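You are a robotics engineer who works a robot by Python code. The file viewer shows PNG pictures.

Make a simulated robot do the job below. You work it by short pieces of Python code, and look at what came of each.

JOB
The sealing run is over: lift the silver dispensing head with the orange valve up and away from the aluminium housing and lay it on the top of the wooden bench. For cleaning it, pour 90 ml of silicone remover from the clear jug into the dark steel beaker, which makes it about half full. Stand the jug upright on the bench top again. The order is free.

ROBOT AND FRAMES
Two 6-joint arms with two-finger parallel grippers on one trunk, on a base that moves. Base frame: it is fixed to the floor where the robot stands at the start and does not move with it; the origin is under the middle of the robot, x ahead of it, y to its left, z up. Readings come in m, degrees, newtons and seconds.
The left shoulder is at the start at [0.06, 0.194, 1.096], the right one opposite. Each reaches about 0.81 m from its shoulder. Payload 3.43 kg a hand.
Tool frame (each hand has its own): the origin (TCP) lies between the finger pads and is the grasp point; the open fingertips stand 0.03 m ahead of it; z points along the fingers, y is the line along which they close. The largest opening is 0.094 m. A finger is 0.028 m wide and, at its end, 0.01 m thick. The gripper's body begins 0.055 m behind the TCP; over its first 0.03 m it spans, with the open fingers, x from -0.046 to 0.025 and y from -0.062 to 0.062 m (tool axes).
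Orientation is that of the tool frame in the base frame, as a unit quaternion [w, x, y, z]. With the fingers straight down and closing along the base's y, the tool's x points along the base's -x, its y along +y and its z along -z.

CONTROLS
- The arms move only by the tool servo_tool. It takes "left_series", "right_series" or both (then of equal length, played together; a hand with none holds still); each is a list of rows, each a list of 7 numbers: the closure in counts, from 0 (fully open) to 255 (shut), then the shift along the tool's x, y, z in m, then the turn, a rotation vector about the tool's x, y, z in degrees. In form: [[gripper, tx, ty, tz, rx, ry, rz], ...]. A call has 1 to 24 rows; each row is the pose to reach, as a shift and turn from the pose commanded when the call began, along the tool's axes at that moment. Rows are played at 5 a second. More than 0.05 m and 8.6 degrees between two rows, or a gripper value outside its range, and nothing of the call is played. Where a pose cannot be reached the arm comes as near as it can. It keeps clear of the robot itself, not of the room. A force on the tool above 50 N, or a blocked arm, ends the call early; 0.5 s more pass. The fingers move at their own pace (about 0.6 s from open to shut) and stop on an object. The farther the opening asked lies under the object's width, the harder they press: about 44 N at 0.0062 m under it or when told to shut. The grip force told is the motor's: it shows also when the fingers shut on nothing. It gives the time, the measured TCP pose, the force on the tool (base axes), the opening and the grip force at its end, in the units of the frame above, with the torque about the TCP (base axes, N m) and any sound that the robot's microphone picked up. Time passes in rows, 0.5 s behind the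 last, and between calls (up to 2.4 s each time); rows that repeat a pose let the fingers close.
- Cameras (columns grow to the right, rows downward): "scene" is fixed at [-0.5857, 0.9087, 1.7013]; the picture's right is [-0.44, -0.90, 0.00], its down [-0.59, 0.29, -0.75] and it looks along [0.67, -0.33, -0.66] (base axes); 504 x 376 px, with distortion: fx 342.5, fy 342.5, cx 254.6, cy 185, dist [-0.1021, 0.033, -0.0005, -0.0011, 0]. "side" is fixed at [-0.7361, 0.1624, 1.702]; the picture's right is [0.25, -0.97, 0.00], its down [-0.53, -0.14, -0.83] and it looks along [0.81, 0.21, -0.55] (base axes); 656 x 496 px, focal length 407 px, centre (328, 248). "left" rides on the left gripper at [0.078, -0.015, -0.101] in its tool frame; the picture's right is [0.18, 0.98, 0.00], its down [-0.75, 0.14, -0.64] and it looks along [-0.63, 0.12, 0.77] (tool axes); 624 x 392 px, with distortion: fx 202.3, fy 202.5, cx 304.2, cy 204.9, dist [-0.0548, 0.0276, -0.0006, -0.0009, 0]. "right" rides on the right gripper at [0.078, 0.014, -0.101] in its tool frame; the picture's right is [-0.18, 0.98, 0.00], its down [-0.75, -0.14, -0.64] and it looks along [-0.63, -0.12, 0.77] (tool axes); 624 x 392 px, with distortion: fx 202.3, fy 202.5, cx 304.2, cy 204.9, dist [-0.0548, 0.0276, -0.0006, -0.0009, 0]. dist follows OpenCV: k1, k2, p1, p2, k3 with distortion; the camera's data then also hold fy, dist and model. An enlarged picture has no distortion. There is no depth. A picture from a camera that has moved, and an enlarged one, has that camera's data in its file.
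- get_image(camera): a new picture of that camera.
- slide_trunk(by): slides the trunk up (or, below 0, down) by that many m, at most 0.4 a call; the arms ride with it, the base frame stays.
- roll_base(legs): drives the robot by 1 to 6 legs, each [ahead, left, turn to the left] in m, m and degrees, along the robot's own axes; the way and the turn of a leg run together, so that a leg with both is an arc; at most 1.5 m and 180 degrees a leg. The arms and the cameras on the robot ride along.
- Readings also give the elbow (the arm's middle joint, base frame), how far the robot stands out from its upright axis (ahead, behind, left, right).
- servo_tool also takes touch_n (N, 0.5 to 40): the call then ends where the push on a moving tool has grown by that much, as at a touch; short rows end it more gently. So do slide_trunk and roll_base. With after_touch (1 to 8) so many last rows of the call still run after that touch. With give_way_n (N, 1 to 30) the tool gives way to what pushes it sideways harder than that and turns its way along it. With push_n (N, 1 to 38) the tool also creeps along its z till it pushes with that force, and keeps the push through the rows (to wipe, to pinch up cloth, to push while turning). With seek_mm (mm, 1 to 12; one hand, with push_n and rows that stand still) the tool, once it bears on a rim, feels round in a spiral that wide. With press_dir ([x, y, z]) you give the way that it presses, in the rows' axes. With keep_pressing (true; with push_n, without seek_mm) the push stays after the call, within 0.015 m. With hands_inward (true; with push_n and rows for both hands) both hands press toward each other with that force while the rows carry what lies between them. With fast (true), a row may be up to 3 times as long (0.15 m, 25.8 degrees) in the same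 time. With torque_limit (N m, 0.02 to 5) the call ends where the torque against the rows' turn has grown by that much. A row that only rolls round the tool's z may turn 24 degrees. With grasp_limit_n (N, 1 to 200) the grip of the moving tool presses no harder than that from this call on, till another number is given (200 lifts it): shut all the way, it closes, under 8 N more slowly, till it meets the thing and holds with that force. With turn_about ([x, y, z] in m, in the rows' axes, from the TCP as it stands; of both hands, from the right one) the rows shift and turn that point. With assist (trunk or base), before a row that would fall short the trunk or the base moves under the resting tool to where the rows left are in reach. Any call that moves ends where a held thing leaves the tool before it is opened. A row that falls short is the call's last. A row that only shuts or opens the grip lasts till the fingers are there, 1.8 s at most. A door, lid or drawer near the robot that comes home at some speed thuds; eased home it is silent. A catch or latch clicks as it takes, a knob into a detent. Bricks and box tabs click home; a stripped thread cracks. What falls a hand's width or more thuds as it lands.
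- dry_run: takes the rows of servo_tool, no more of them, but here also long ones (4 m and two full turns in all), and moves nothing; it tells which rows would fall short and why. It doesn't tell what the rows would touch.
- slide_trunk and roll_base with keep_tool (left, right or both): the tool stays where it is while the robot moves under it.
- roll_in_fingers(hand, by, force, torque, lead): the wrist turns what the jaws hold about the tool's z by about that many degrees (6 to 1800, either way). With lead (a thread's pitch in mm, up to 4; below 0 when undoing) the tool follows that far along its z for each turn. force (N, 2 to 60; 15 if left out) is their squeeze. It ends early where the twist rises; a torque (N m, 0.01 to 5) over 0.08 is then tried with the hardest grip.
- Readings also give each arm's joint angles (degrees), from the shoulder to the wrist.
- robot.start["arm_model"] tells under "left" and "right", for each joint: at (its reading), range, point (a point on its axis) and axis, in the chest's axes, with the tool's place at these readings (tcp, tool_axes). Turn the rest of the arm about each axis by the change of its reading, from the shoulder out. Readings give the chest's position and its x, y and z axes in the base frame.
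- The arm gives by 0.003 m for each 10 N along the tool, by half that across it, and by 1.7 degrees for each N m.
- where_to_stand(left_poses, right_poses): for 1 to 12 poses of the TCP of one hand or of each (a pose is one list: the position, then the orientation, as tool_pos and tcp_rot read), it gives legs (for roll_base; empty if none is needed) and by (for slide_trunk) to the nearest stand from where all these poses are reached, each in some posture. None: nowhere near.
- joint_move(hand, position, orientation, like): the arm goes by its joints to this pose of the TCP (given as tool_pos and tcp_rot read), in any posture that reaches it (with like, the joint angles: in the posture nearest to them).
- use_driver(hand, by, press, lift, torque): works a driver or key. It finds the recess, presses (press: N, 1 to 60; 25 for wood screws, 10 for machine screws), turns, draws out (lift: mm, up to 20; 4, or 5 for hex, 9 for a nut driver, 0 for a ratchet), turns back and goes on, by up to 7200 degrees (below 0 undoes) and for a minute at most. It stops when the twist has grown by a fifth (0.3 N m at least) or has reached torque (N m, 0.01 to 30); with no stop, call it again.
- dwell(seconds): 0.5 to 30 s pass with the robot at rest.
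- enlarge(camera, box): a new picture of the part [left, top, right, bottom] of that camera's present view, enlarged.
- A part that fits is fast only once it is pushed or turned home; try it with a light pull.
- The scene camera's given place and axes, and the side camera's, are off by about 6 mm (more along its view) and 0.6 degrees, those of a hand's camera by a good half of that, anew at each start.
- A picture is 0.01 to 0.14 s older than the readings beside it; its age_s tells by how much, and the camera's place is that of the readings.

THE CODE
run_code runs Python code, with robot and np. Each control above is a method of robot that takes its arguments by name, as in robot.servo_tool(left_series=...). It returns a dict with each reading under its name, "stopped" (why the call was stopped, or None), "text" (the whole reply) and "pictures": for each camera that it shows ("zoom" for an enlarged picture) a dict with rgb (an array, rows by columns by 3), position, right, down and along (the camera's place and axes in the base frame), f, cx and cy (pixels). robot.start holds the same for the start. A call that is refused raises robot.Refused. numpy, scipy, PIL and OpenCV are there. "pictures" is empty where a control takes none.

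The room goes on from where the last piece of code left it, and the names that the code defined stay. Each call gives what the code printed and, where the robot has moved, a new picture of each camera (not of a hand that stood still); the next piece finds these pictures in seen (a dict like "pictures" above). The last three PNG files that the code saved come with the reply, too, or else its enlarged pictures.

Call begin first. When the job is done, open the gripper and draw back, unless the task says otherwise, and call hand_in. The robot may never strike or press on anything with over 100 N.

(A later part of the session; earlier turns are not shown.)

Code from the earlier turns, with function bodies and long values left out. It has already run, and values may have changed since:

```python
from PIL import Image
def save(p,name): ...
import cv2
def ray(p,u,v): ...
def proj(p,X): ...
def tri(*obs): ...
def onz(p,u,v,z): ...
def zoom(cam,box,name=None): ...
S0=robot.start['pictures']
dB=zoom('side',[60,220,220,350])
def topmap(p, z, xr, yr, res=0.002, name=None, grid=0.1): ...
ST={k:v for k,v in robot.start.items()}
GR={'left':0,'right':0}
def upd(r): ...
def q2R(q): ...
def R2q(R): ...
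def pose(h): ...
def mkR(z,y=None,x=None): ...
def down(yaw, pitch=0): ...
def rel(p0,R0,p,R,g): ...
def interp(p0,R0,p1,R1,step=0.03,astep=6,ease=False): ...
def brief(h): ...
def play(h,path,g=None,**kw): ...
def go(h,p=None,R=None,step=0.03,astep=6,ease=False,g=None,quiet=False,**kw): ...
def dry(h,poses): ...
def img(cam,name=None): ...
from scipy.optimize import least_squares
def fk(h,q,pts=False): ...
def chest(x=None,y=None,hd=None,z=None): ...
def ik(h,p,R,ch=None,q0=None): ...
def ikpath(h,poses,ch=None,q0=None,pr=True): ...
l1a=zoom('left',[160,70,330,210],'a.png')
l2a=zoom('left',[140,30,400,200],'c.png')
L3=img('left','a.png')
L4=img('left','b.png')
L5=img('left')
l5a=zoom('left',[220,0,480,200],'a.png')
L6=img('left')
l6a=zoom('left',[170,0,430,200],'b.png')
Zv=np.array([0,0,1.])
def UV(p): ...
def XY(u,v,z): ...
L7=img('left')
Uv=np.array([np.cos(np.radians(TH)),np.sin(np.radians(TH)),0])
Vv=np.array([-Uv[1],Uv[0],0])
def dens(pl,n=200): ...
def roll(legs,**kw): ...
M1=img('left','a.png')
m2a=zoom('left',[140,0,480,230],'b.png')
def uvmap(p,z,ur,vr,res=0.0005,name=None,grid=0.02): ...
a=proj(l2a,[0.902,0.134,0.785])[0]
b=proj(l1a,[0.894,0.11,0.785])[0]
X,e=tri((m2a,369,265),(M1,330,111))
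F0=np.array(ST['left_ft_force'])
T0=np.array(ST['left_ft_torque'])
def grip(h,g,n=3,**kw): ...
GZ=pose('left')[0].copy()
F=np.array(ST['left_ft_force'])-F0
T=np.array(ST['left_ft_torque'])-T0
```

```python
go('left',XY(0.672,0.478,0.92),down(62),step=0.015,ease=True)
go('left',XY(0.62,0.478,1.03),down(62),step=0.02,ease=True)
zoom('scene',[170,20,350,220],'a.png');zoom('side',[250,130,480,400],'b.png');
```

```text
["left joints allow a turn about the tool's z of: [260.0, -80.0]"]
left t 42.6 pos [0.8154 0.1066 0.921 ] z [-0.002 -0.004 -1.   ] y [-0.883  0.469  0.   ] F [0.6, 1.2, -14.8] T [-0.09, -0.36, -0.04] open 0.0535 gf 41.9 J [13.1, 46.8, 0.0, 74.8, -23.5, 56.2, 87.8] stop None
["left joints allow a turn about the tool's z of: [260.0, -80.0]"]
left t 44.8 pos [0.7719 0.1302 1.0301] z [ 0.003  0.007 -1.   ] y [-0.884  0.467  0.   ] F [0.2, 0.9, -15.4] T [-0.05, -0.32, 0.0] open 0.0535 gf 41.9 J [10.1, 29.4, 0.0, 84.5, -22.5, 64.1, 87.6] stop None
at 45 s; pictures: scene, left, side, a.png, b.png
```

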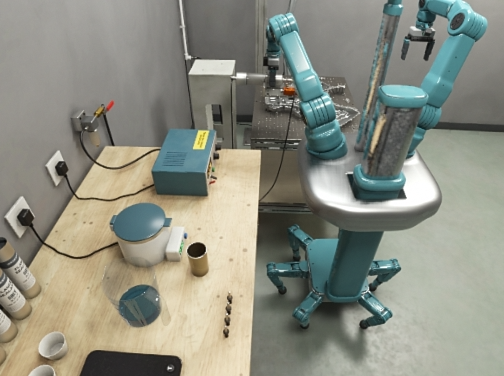

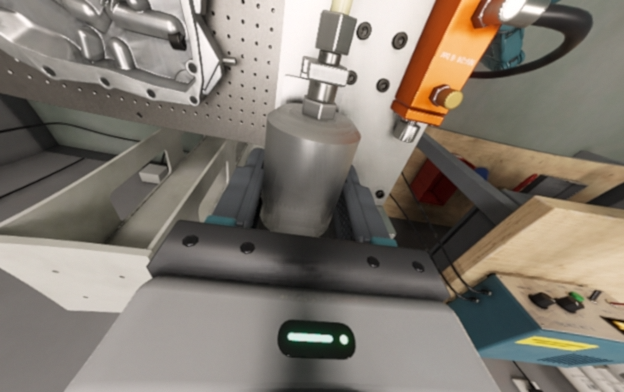

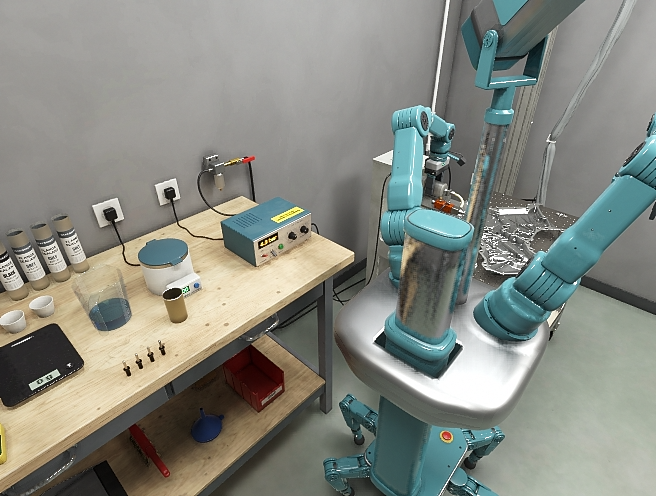

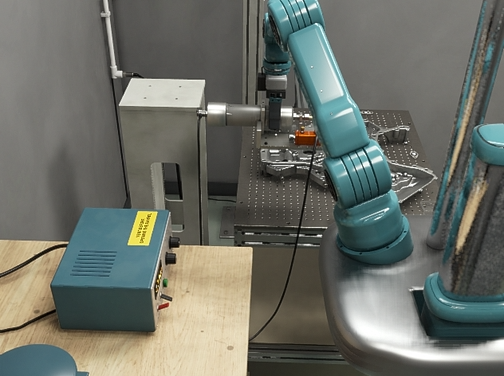

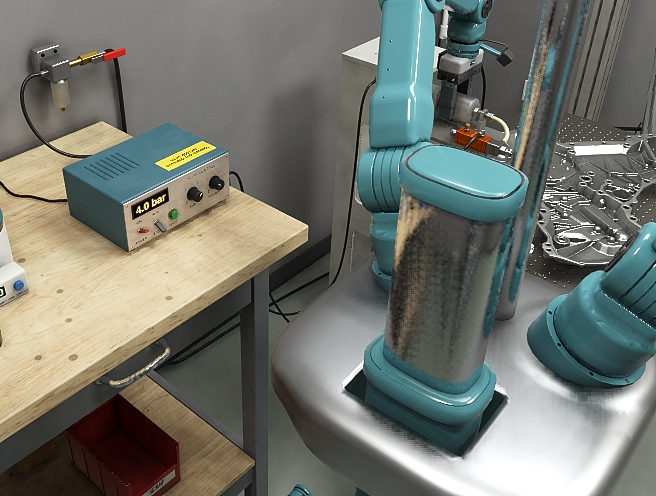

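```python
for z in (0,0.3,0.6): print(z,UV(onz(L6,570,55,z)),UV(onz(L6,550,5,z)),UV(onz(L6,620,55,z)))
save(L5,'a.png')
ikpath('left',[(XY(0.58,0.49,1.03),down(100)),(XY(0.54,0.51,1.03),down(135)),(XY(0.52,0.52,1.03),down(150))])
ikpath('right',[(XY(0.3,-0.35,1.2),down(-60,20)),(XY(0.1,-0.45,1.2),down(-118,20)),(XY(-0.02,-0.45,1.2),down(-150,20))])
```

```text
0 [-1.833   0.4314  0.    ] [-1.4769  0.4404  0.    ] [-2.0165  0.3335  0.    ]
0.3 [-1.4728  0.4468  0.3   ] [-1.2058  0.4535  0.3   ] [-1.6103  0.3734  0.3   ]
0.6 [-1.1126  0.4622  0.6   ] [-0.9348  0.4667  0.6   ] [-1.2042  0.4133  0.6   ]
[0.742 0.16  1.03 ] [ 13.  23.   0.  95. -23.  60. 124.] 0.0
[0.716 0.197 1.03 ] [ 17.  17.   0. 102. -23.  57. 156.] 0.0
[0.703 0.215 1.03 ] [ 19.  14.   0. 105. -23.  56. 169.] 0.0
[ 0.101 -0.45   1.2  ] [ 72. -31.   0. 113.   8.  63. -43.] 0.0
[-0.123 -0.444  1.2  ] [118. -17.   0.  99.  19.  62. -29.] 0.0
[-0.229 -0.388  1.2  ] [129.  -7.   0.  90.  12.  61.  -5.] 1.2
at 45 s; pictures: a.png
```

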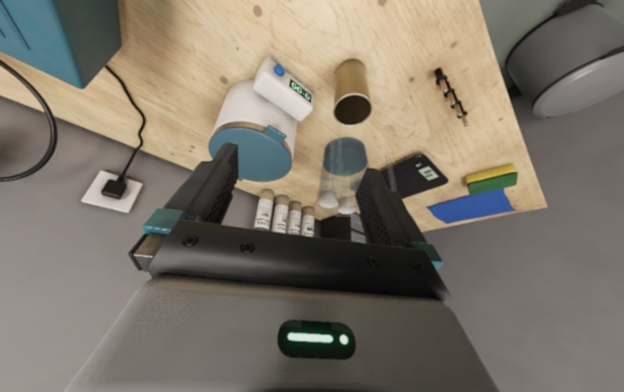

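```python
print(UV(onz(L5,508,70,0)),UV(onz(L5,545,15,0)),UV(onz(L5,590,0,0)))
go('left',XY(0.55,0.50,1.04),down(135),step=0.02,astep=4,ease=True)
zoom('scene',[170,20,350,220],'a.png');zoom('side',[250,130,480,400],'b.png');
```

```text
[-1.455   0.4534  0.    ] [-1.2793  0.3246  0.    ] [-1.3521  0.2328  0.    ]
["left joints allow a turn about the tool's z of: [320.0, -20.0]"]
["left joints allow a turn about the tool's z of: [330.0, -10.0]"]
left t 51.2 pos [0.7201 0.1825 1.0404] z [-0.002  0.001 -1.   ] y [-0.712 -0.702  0.001] F [-0.6, 0.1, -14.2] T [0.33, -0.22, 0.0] open 0.0535 gf 42.2 J [14.8, 17.5, 0.0, 99.8, -22.7, 59.5, 156.9] stop None
at 51 s; pictures: scene, left, side, a.png, b.png
```

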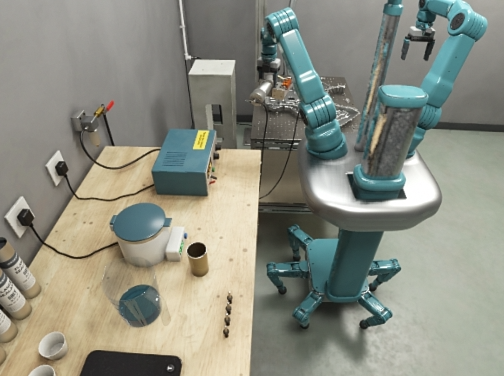

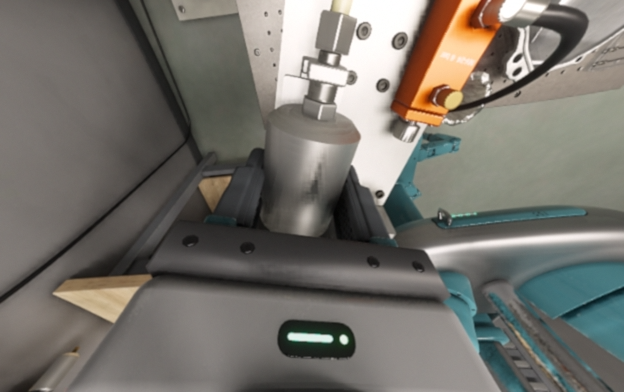

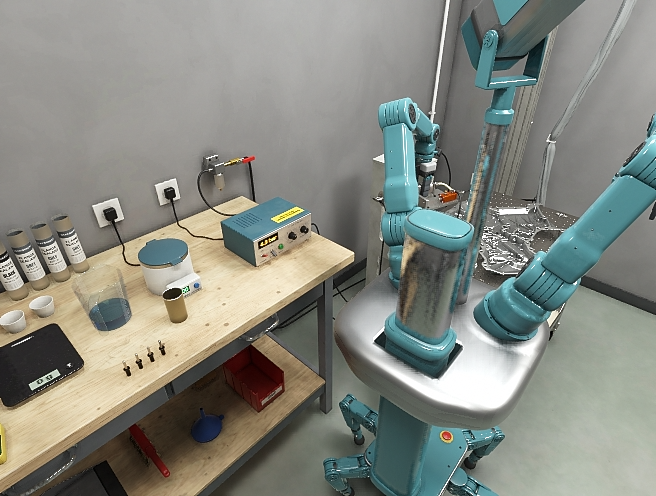

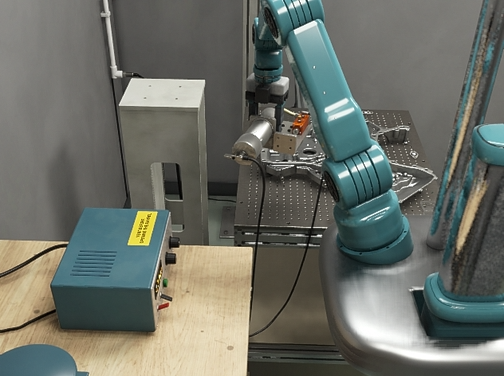

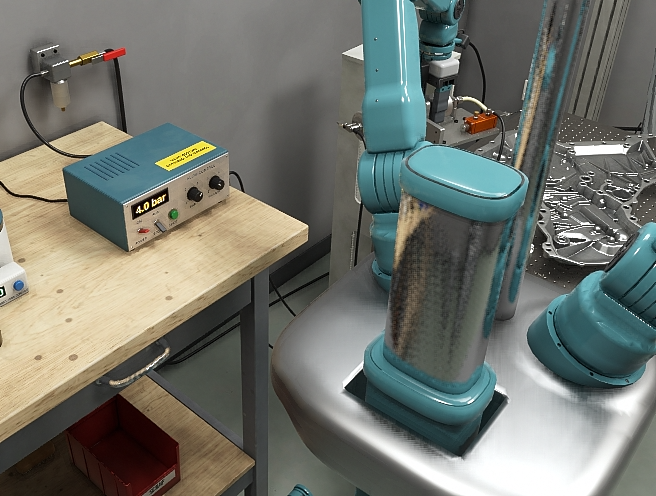

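```python
r=roll([[-0.32,-0.04,0]]);brief('left');print(UV(pose('left')[0]))
zoom('scene',[170,60,350,260],'a.png');zoom('side',[220,130,450,400],'b.png');
```

```text
None [-0.1419, 0.1615, -25.8] UV [-0.2012  0.0768  1.0958] [0.545, 0.304, 0.41, 0.359] [-0.525, 0.065]
left t 56.7 pos [0.4112 0.2923 1.0394] z [-0.003  0.003 -1.   ] y [-0.701 -0.713 -0.   ] F [0.9, 0.3, -15.6] T [0.31, -0.21, -0.04] open 0.0535 gf 42.0 J [14.8, 17.6, 0.0, 99.7, -22.8, 59.5, 157.3] stop None
[0.2258 0.4511 1.0394]
at 57 s; pictures: scene, right, left, side, a.png, b.png
```

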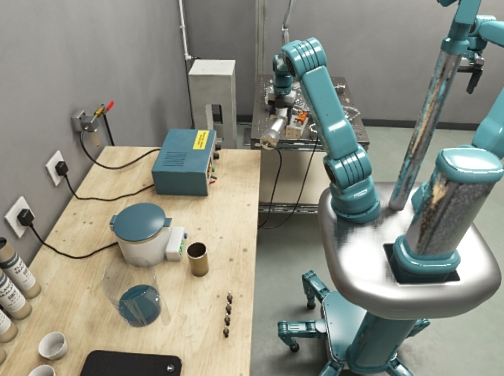

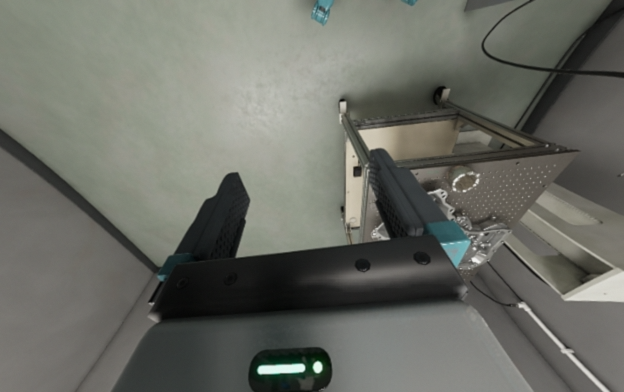

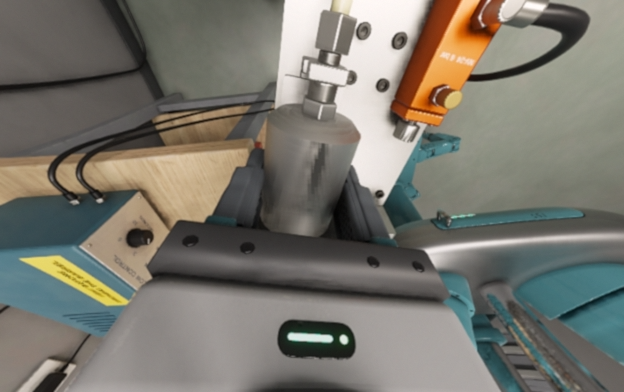

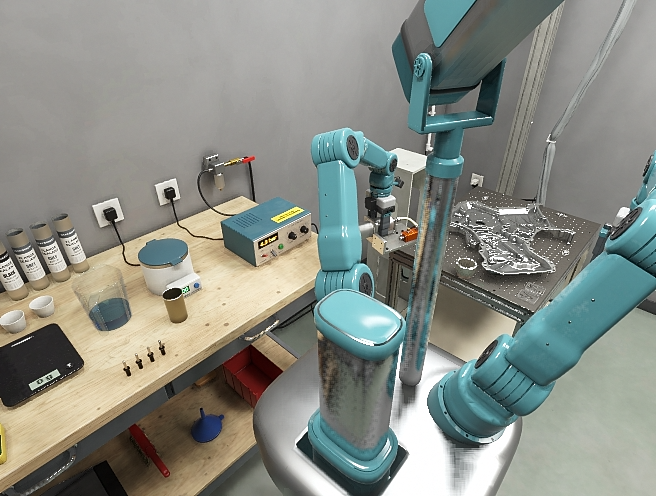

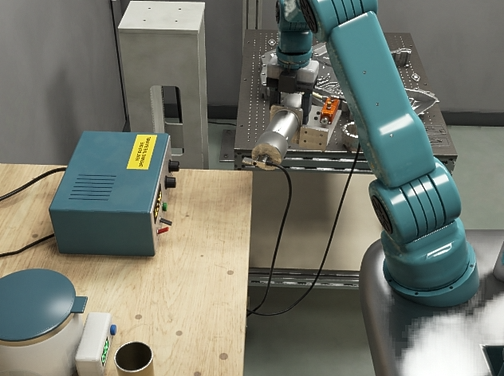

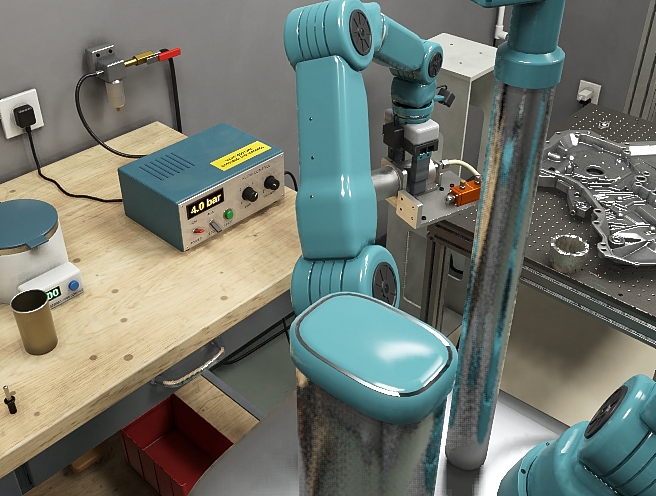

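```python
r=roll([[-0.30,0.01,0]]);brief('left');print(UV(pose('left')[0]))
for nm,a,b,c in [('red',(467,116),(297,84),(455,127)),('grey',(441,114),(273,71),(429,125)),('green',(418,126),(248,77),(409,137)),('knob',(394,132),(211,71),(386,142))]:
    print(nm,UV(tri((L3,*a),(L4,*b),(L7,*c))[0]))
for z in (0.88,0.89,0.90):
    print(z,[UV(onz(p,*px,z))[:2] for p,px in [(L3,(308,32)),(L3,(480,3)),(L7,(301,52)),(L7,(560,0)),(L5,(480,3)),(L5,(547,208)),(S0['scene'],(250,370))]])
zoom('scene',[150,100,330,300],'a.png');
```

```text
None [-0.4129, 0.3, -26.1] UV [-0.5031  0.0751  1.0968] [0.546, 0.308, 0.411, 0.358] [-0.525, 0.065]
left t 62.0 pos [0.1444 0.4294 1.0375] z [-0.002  0.005 -1.   ] y [-0.709 -0.705 -0.002] F [1.2, 0.2, -15.7] T [0.33, -0.19, -0.02] open 0.0535 gf 42.2 J [14.9, 17.6, 0.0, 99.7, -22.7, 59.5, 157.3] stop None
[-0.0741  0.4469  1.0375]
red [-0.0621  0.6815  0.9483]
grey [-0.022   0.6784  0.9338]
green [0.0158 0.693  0.9409]
knob [0.0653 0.6848 0.9598]
0.88 [array([0.2023, 0.528 ]), array([-0.0473,  0.5467]), array([0.2038, 0.5268]), array([-0.1723,  0.5515]), array([-0.4499,  0.5395]), array([-1.2505,  0.5573]), array([-0.6537,  0.5468])]
0.89 [array([0.2015, 0.5258]), array([-0.0421,  0.544 ]), array([0.2028, 0.5248]), array([-0.1645,  0.549 ]), array([-0.4435,  0.5403]), array([-1.2211,  0.5576]), array([-0.6572,  0.5465])]
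0.9 [array([0.2008, 0.5235]), array([-0.0368,  0.5414]), array([0.2019, 0.5229]), array([-0.1567,  0.5464]), array([-0.4371,  0.5411]), array([-1.1918,  0.5579]), array([-0.6607,  0.5463])]
at 62 s; pictures: scene, right, left, side, a.png
```

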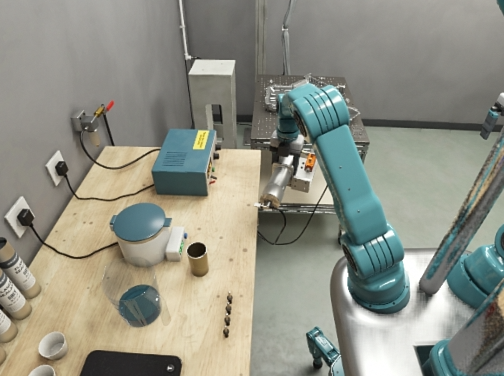

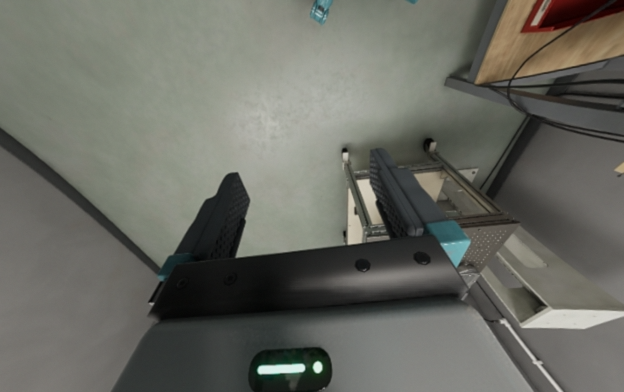

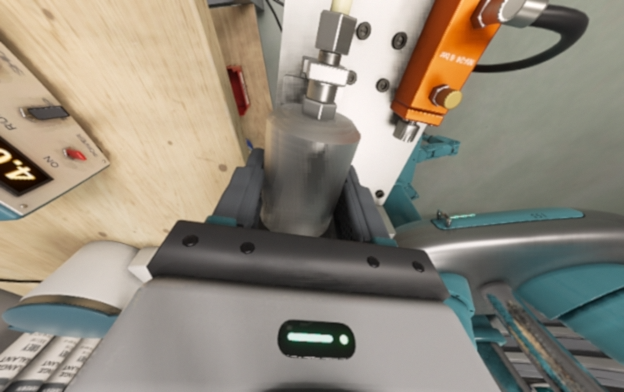

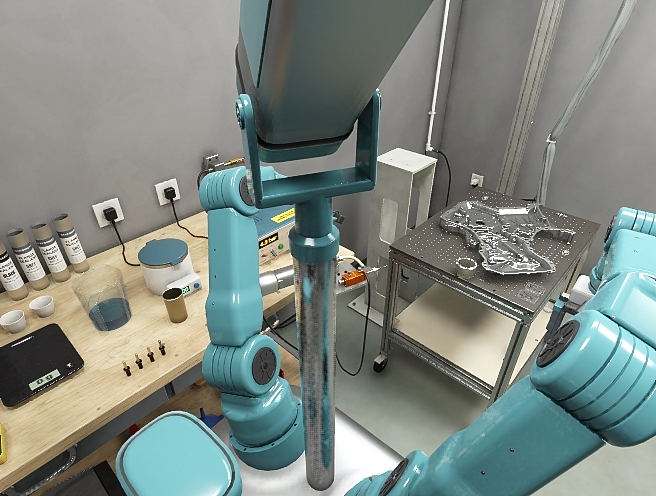

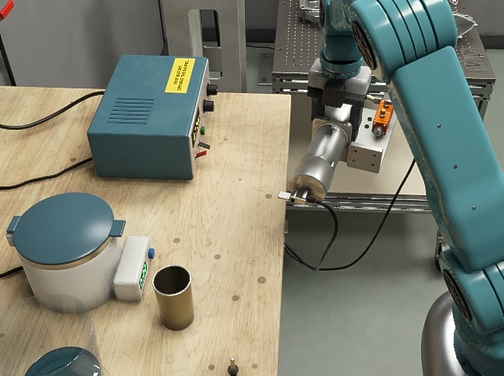

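```python
ikpath('left',[(XY(-0.12,0.55,1.02),down(145)),(XY(-0.125,0.62,0.98),down(152)),(XY(-0.125,0.635,0.944),down(152))])
go('left',XY(-0.12,0.55,1.02),down(145),step=0.02,astep=4,ease=True)
go('left',XY(-0.125,0.615,0.975),down(152),step=0.012,astep=3,ease=True)
zoom('scene',[170,130,290,270],'a.png');
P=img('left');uvmap(P,0.93,(-0.3,0.15),(0.45,0.8),0.0006,'b.png');
```

```text
[0.152 0.542 1.02 ] [ 31.  17.   0.  97. -20.  57. 149.] 0.0
[0.181 0.606 0.98 ] [ 40.  25.   0.  87. -18.  56. 146.] 0.0
[0.188 0.619 0.944] [ 43.  30.   0.  85. -18.  52. 145.] 0.0
["left joints allow a turn about the tool's z of: [320.0, -20.0]"]
left t 65.3 pos [0.1524 0.5414 1.0197] z [-0.001 -0.002 -1.   ] y [-0.572 -0.82   0.002] F [0.5, 0.1, -14.6] T [0.36, -0.16, 0.0] open 0.0535 gf 42.6 J [31.2, 17.1, 0.0, 96.6, -20.3, 57.4, 149.7] stop None
["left joints allow a turn about the tool's z of: [320.0, -20.0]"]
left t 67.8 pos [0.1766 0.6025 0.9751] z [-0.003  0.003 -1.   ] y [-0.468 -0.884 -0.001] F [0.4, -0.6, -15.6] T [0.36, -0.09, -0.01] open 0.0535 gf 42.4 J [39.9, 25.2, 0.0, 88.2, -19.0, 55.0, 147.7] stop None
at 68 s; pictures: scene, left, side, a.png, b.png
```

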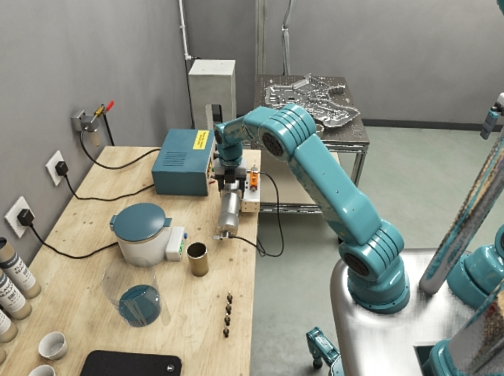

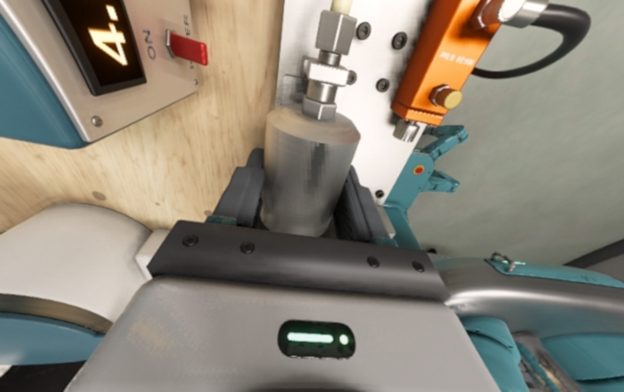

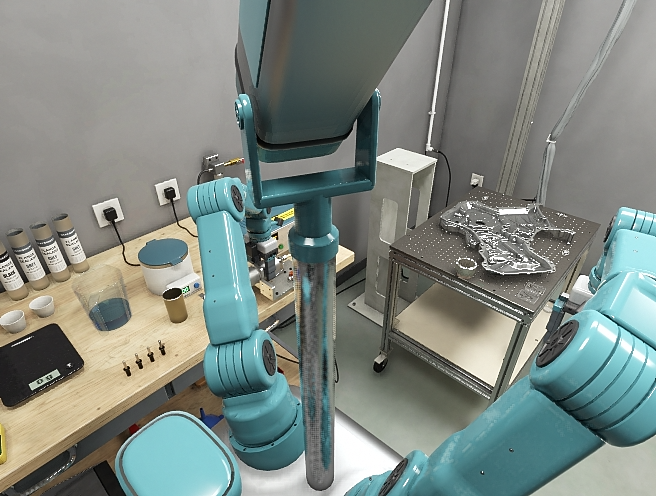

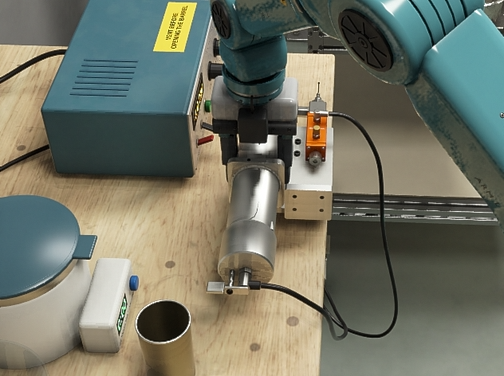

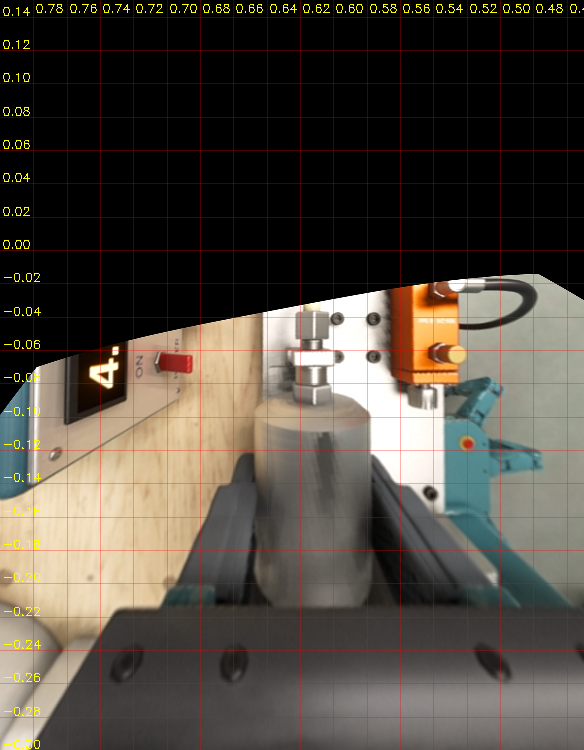

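```python
go('left',XY(-0.125,0.638,0.968),down(152),step=0.006,ease=True)
go('left',XY(-0.125,0.638,0.93),down(152),step=0.003,touch_n=8)
r=upd(robot.dwell(seconds=1));brief('left');print(UV(pose('left')[0]))
zoom('scene',[170,130,290,270],'a.png');
```

```text
["left joints allow a turn about the tool's z of: [310.0, -20.0]"]
left t 70.2 pos [0.1915 0.6221 0.9675] z [-0.001 -0.004 -1.   ] y [-0.468 -0.884  0.004] F [0.0, 0.0, -15.7] T [0.33, -0.11, 0.07] open 0.0535 gf 42.9 J [42.3, 28.7, 0.0, 81.9, -17.2, 56.8, 143.8] stop None
["left joints allow a turn about the tool's z of: [310.0, -20.0]", "stopped in row 7 (left hand): the force on the tool changed by as much as was asked; the commanded pose now lies on the row's line, as far along as the tool got"]
left t 72.2 pos [0.1891 0.6207 0.9579] z [ 0.002 -0.015 -1.   ] y [-0.468 -0.884  0.012] F [0.1, -0.7, -14.9] T [0.33, -0.07, 0.06] open 0.0535 gf 42.3 J [42.8, 29.4, 0.0, 82.9, -16.9, 55.1, 143.4] stop stopped in row 7 (left hand): the force on the tool changed by as much as was asked; the commanded pose now lies on the row's line, as far along as the tool got
left t 73.2 pos [0.1892 0.6209 0.9579] z [ 0.001 -0.015 -1.   ] y [-0.468 -0.884  0.013] F [-0.5, -0.3, -11.1] T [-0.04, -0.06, 0.01] open 0.0535 gf 41.6 J [42.8, 29.4, 0.0, 82.9, -16.9, 55.1, 143.5] stop None
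[-0.1244  0.637   0.9579]
at 73 s; pictures: scene, left, side, a.png
```

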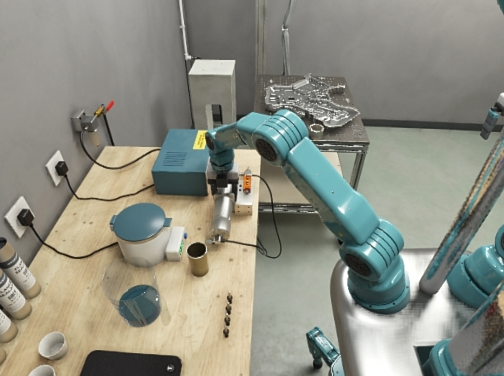

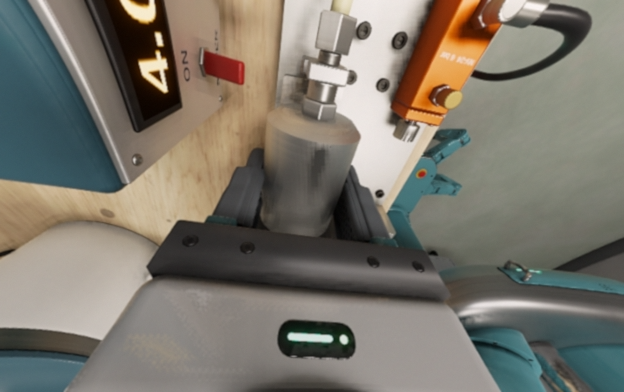

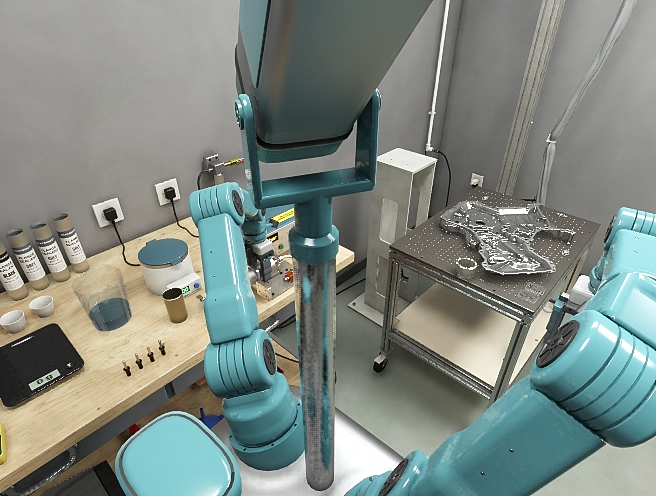

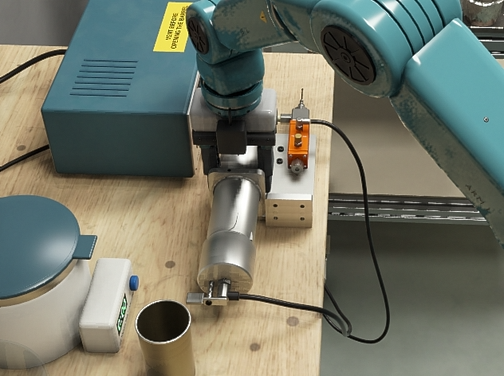

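```python
def nudge(h,d,n=1,**kw):
    p0,R0=pose(h)
    v=R0.inv().apply(np.array(d,float))
    return upd(robot.servo_tool(**{h+'_series':[[GR[h],*(v*(i+1)/n),0,0,0] for i in range(n)]},**kw))
for i in range(6):
    nudge('left',[0,0,-0.0015]);upd(robot.dwell(seconds=0.6));brief('left')
    if ST['left_ft_force'][2]>-2: break
```

```text
left t 74.3 pos [0.1893 0.6204 0.9576] z [-0.002 -0.016 -1.   ] y [-0.47  -0.883  0.015] F [2.0, 0.5, -8.9] T [-0.02, 0.1, 0.07] open 0.0535 gf 42.3 J [42.8, 29.5, 0.0, 82.7, -16.8, 55.3, 143.5] stop None
left t 75.3 pos [0.1887 0.6207 0.9576] z [-0.002 -0.016 -1.   ] y [-0.47  -0.883  0.015] F [-2.0, -1.9, -4.9] T [0.43, -0.26, 0.08] open 0.0535 gf 42.6 J [42.9, 29.6, 0.0, 82.7, -16.8, 55.3, 143.4] stop None
left t 76.3 pos [0.1886 0.6206 0.9577] z [ 0.004 -0.009 -1.   ] y [-0.468 -0.884  0.006] F [-1.2, 0.3, -3.2] T [-0.72, 0.1, -0.18] open 0.0535 gf 41.7 J [42.8, 29.5, 0.0, 82.9, -17.1, 54.9, 143.6] stop None
left t 77.3 pos [0.1886 0.6206 0.9576] z [ 0.006 -0.01  -1.   ] y [-0.471 -0.882  0.006] F [-3.1, -2.6, 3.9] T [0.44, -0.48, -0.05] open 0.0535 gf 42.1 J [42.8, 29.5, 0.0, 83.0, -17.2, 54.7, 143.6] stop None
at 77 s; pictures: scene, side
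```

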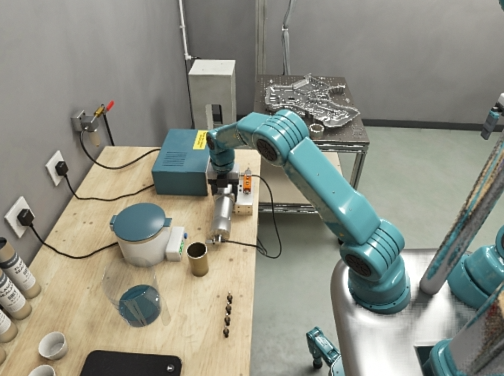

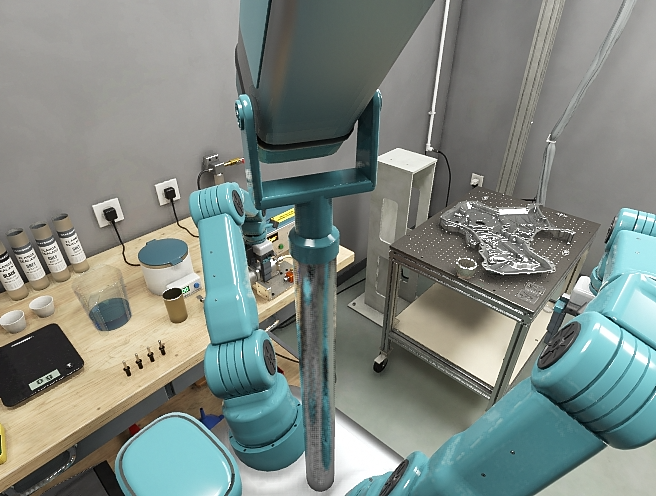

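```python
grip('left',55,4)
nudge('left',[0,0,0.06],n=6);brief('left')
go('left',XY(-0.125,0.62,1.13),down(152),step=0.02)
zoom('scene',[170,130,290,270],'a.png');
```

```text
left t 79.7 pos [0.189  0.622  0.9579] z [ 0.    -0.008 -1.   ] y [-0.47  -0.883  0.007] F [0.2, 0.0, 1.3] T [0.02, -0.04, 0.01] open 0.0734 gf 0.0 J [42.8, 29.2, 0.0, 83.4, -17.3, 54.8, 143.7] stop None
left t 82.1 pos [0.1905 0.6237 1.01  ] z [ 0.006  0.    -1.   ] y [-0.47  -0.883 -0.003] F [-0.2, 0.7, 0.0] T [-0.01, 0.03, 0.01] open 0.0734 gf 0.1 J [40.9, 25.1, 0.0, 80.0, -16.9, 62.2, 143.4] stop None
["left joints allow a turn about the tool's z of: [310.0, -20.0]"]
left t 84.0 pos [0.1803 0.6039 1.1315] z [-0.005 -0.005 -1.   ] y [-0.47  -0.883  0.007] F [0.6, -0.2, -0.3] T [-0.02, 0.0, 0.0] open 0.0734 gf 0.1 J [34.6, 18.4, 0.0, 68.4, -16.4, 82.0, 144.2] stop None
at 84 s; pictures: scene, left, side, a.png
```

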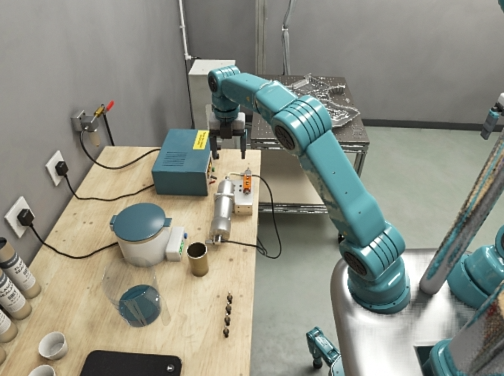

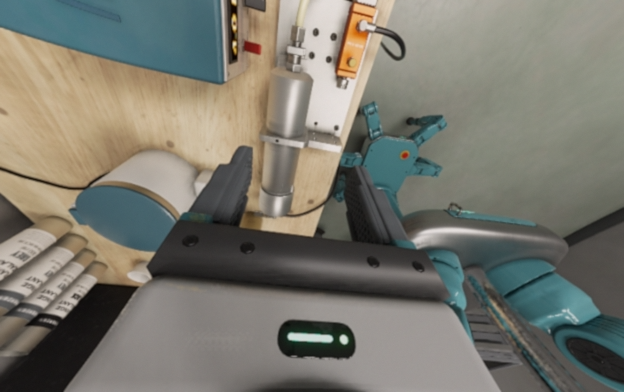

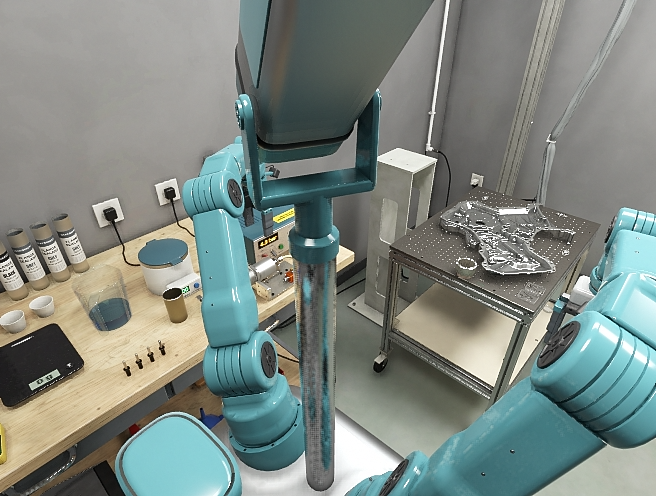

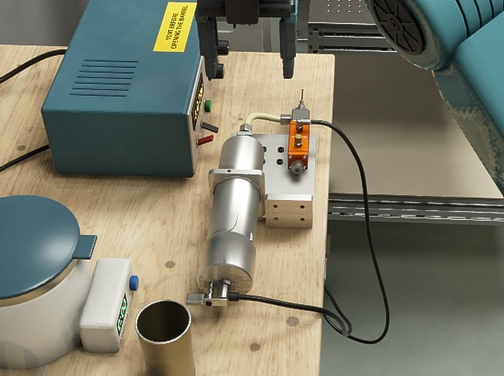

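```python
ZB=0.90
vs=[(XY(-0.35,0.68,1.17),down(105,15)),(XY(-0.5,0.76,1.13),down(62,25)),(XY(-0.68,0.76,1.10),down(25,35))]
ikpath('left',vs)
go('left',*vs[0],step=0.035,g=0);J1=img('left')
j1a=zoom('left',[200,0,460,200],'a.png')
go('left',*vs[1],step=0.035);J2=img('left')
j2a=zoom('left',[190,30,420,220],'b.png')
go('left',*vs[2],step=0.035);J3=img('left')
j3a=zoom('left',[190,30,420,220],'c.png')
```

```text
[0.01  0.765 1.17 ] [ 59.  -4.   0.  88. -25.  74.  76.] 0.0
[-0.085  0.906  1.13 ] [ 96.  -2.   0.  94.   8.  44. -12.] 0.0
[-0.244  0.99   1.1  ] [129.  20.   0.  73.  48.  69. -92.] 1.58
["left joints allow a turn about the tool's z of: [240.0, -90.0]"]
left t 86.2 pos [0.0091 0.7656 1.1692] z [-0.062  0.255 -0.965] y [-0.966 -0.259 -0.006] F [-0.8, -0.5, -1.4] T [0.0, 0.0, -0.01] open 0.094 gf 0.2 J [59.2, -3.9, 0.0, 88.8, -25.2, 73.5, 76.2] stop None
["left joints allow a turn about the tool's z of: [160.0, -180.0]"]
left t 88.4 pos [-0.0835  0.9059  1.1293] z [ 0.198  0.373 -0.906] y [-0.881  0.473  0.002] F [-0.4, 0.2, 1.0] T [0.0, 0.01, 0.01] open 0.094 gf 0.1 J [96.2, -2.0, 0.0, 94.1, 7.7, 43.4, -12.0] stop None
['left hand out of reach, approached as far as the arm can: row 7 (row 7: joint 1 at its end (1 is at the shoulder); short by 0.016 m and 3.0 degrees)', "left joints allow a turn about the tool's z of: [80.0, -260.0]"]
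left t 90.3 pos [-0.2288  0.9809  1.1026] z [ 0.496  0.26  -0.828] y [-0.474  0.88  -0.008] F [0.5, 0.1, -0.2] T [0.04, 0.01, 0.04] open 0.094 gf 0.0 J [129.5, 17.5, 0.0, 77.6, 50.1, 67.1, -91.9] stop None
at 90 s; pictures: scene, left, side, a.png, b.png, c.png
```

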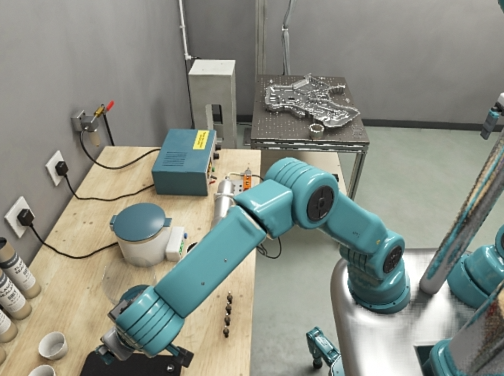

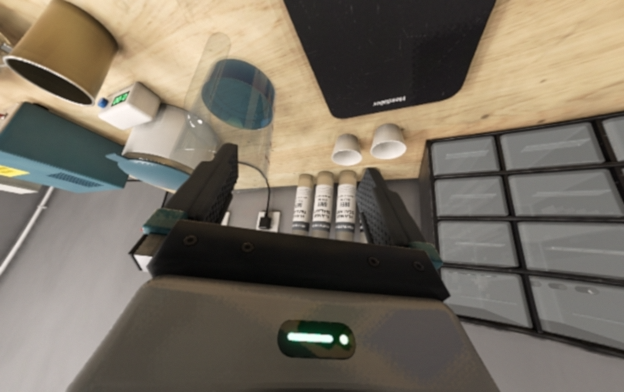

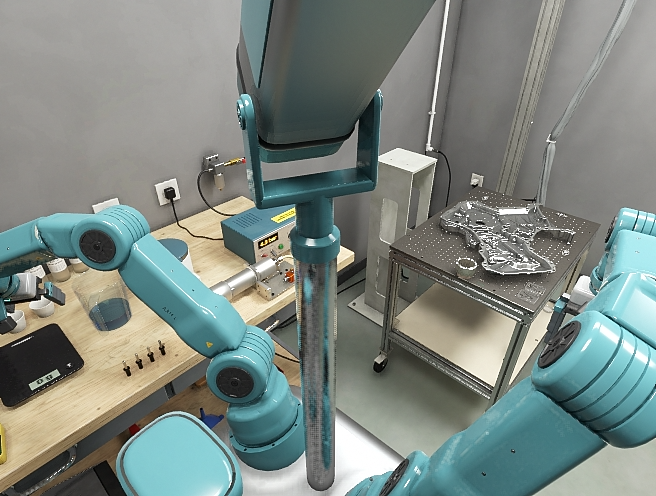

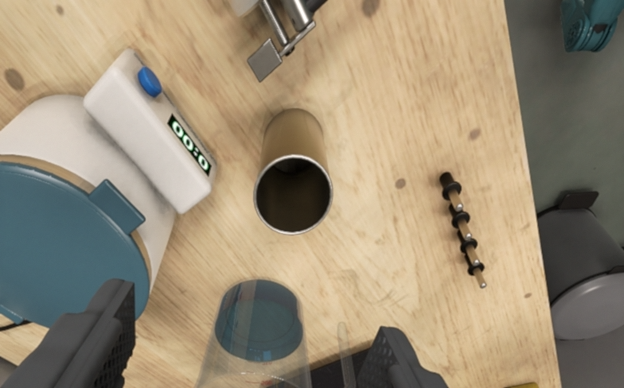

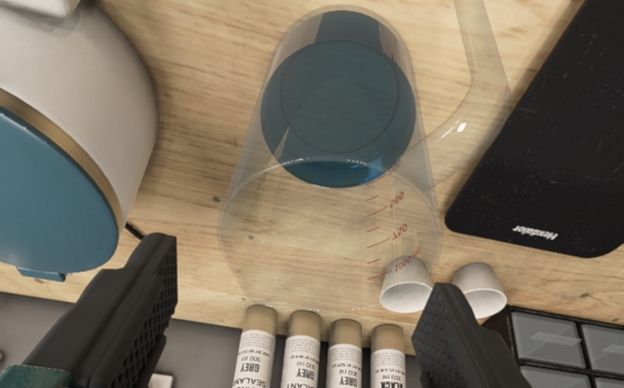

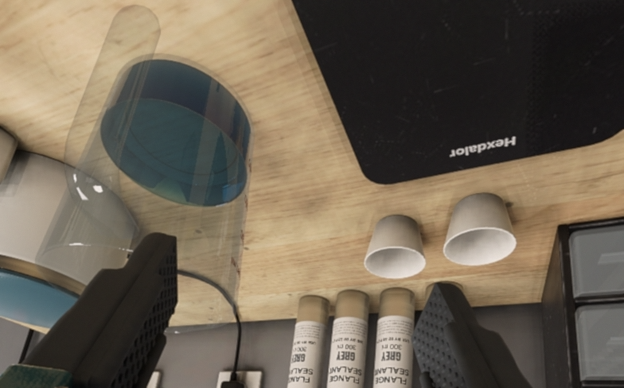

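```python
j3b=zoom('left',[150,10,330,190],'c.png')
go('left',XY(-0.62,0.70,1.2),down(35,15),step=0.03)
J4=img('left');print(proj(J4,XY(-0.515,0.835,0.97)))
def zoomat(cam,P,X,w,name=None,asp=None):
    u,v=proj(P,X)[0];H,W=P['rgb'].shape[:2];h=w*H/W if asp is None else w*asp
    l=np.clip(u-w/2,0,W-w);t=np.clip(v-h/2,0,H-h)
    return zoom(cam,[float(l),float(t),float(l+w),float(t+h)],name)
j4a=zoomat('left',J4,XY(-0.53,0.82,0.98),190,'a.png')
go('left',XY(-0.47,0.76,1.2),down(75,20),step=0.03)
J5=img('left')
j5a=zoomat('left',J5,XY(-0.53,0.82,0.98),190,'b.png')
```

```text
["left joints allow a turn about the tool's z of: [100.0, -230.0]"]
left t 91.9 pos [-0.2202  0.9112  1.2009] z [ 0.212  0.146 -0.966] y [-0.575  0.818 -0.002] F [-0.7, 0.3, -0.7] T [-0.02, 0.0, -0.02] open 0.094 gf 0.1 J [124.5, 3.3, 0.0, 72.9, 24.6, 80.4, -63.8] stop None
[[276.5817 152.3955]]
["left joints allow a turn about the tool's z of: [180.0, -150.0]"]
left t 93.8 pos [-0.0573  0.89    1.1978] z [ 0.087  0.337 -0.938] y [-0.965  0.263  0.005] F [-0.6, -0.5, -0.4] T [0.01, 0.0, 0.01] open 0.094 gf 0.1 J [87.0, -1.2, 0.0, 77.5, -6.6, 64.0, 15.3] stop None
at 94 s; pictures: scene, left, side, c.png, a.png, b.png
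```

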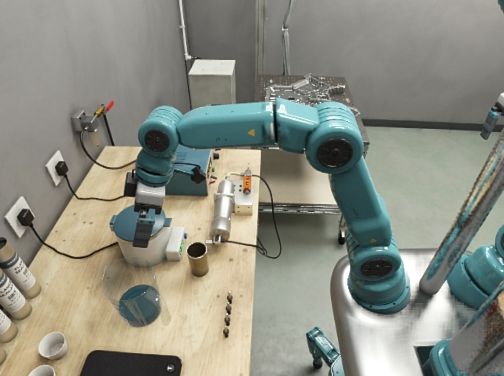

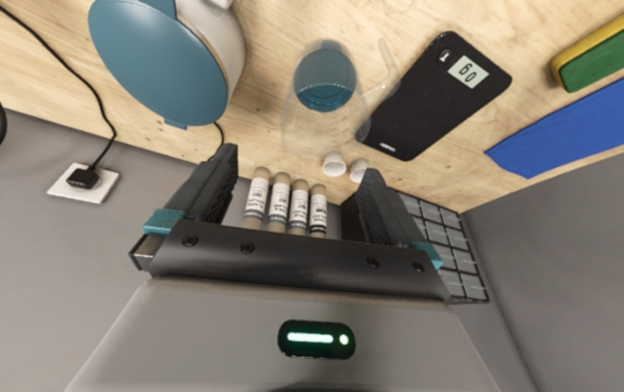

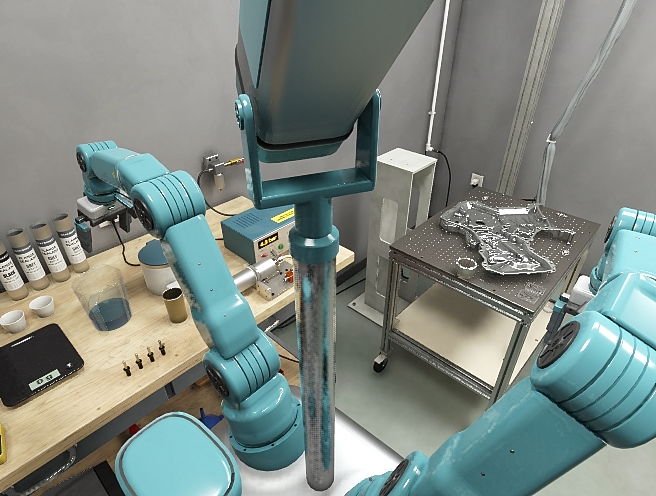

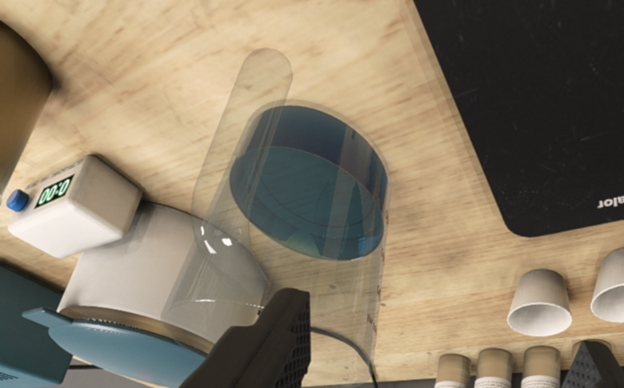

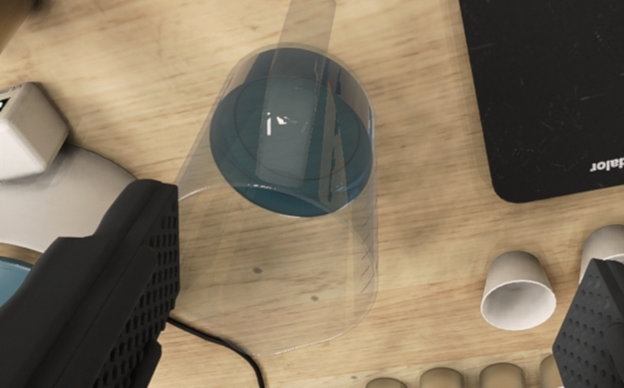

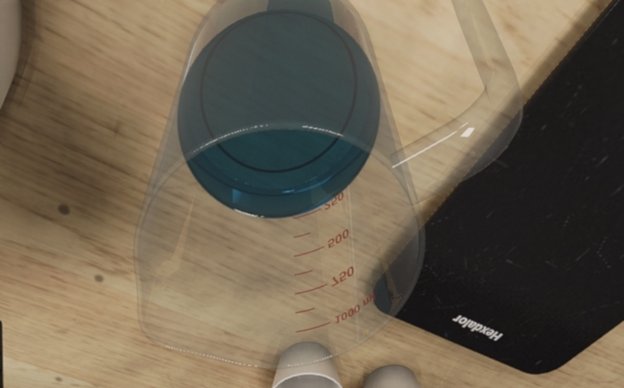

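```python
def fitcirc(views,x0,fixz=None):
    def f(x):
        z=x[2] if fixz is None else fixz
        res=[]
        for p,pts in views:
            for u,v in pts:
                q=UV(onz(p,u,v,z));res.append(np.hypot(q[0]-x[0],q[1]-x[1])-x[3])
        return np.array(res)
    s=least_squares(f,x0);return s.x,np.round(s.fun*1000,1)
liq=[(j5a,[(178,118),(278,11),(378,113),(275,217),(207,42),(350,42),(205,187),(348,186)]),
(j4a,[(210,143),(372,145),(298,216),(237,195),(352,195)]),
(j2a,[(261,110),(340,40),(415,115),(340,187),(283,165),(394,165)]),
(j3b,[(230,175),(383,228),(330,258),(270,230),(300,147)])]
print(fitcirc(liq,[-0.515,0.835,0.93,0.05]))
rim=[(j1a,[(254,196),(333,195),(293,154),(293,235)]),(l5a,[(278,212),(353,212),(315,183),(315,246)]),(l6a,[(113,122),(208,155),(147,91),(180,180)])]
print(fitcirc(rim,[-0.38,0.7,0.98,0.026]))
print(fitcirc(rim[:1],[-0.38,0.7,0.98,0.026],fixz=0.99))
def enh(p,k=1.6,clip=4):
    lab=cv2.cvtColor(np.ascontiguousarray(p['rgb']),cv2.COLOR_RGB2LAB)
    lab[...,0]=cv2.createCLAHE(clip,(4,4)).apply(lab[...,0])
    im=cv2.cvtColor(lab,cv2.COLOR_LAB2RGB)
    return cv2.resize(im,None,fx=k,fy=k,interpolation=cv2.INTER_CUBIC)
Image.fromarray(enh(j5a)).save('a.png');Image.fromarray(enh(j4a)).save('b.png');Image.fromarray(enh(dB)).save('c.png')
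```

```text
(array([-0.5118,  0.8193,  0.934 ,  0.0499]), array([ 0.1, -1.1, -0.6,  1.2,  0.4, -2.1,  0.4,  1.5,  2.3, -0.6, -0.7,
        3.9, -4.3, -0.7, -1.8,  0.9,  1.9,  0.4,  2.8,  2.5, -2. , -1.3,
       -4.6,  1.5]))
(array([-0.3843,  0.6896,  0.9858,  0.0268]), array([-0.6,  0.1, -1.3,  2.1,  0.5, -0.5,  0. , -0.2,  0.5, -0.7,  1.2,
       -1.2]))
(array([-0.3842,  0.6891,  0.9803,  0.0264]), array([-0.3, -0.3,  0.3,  0.3]))
at 94 s; pictures: a.png, b.png, c.png
```

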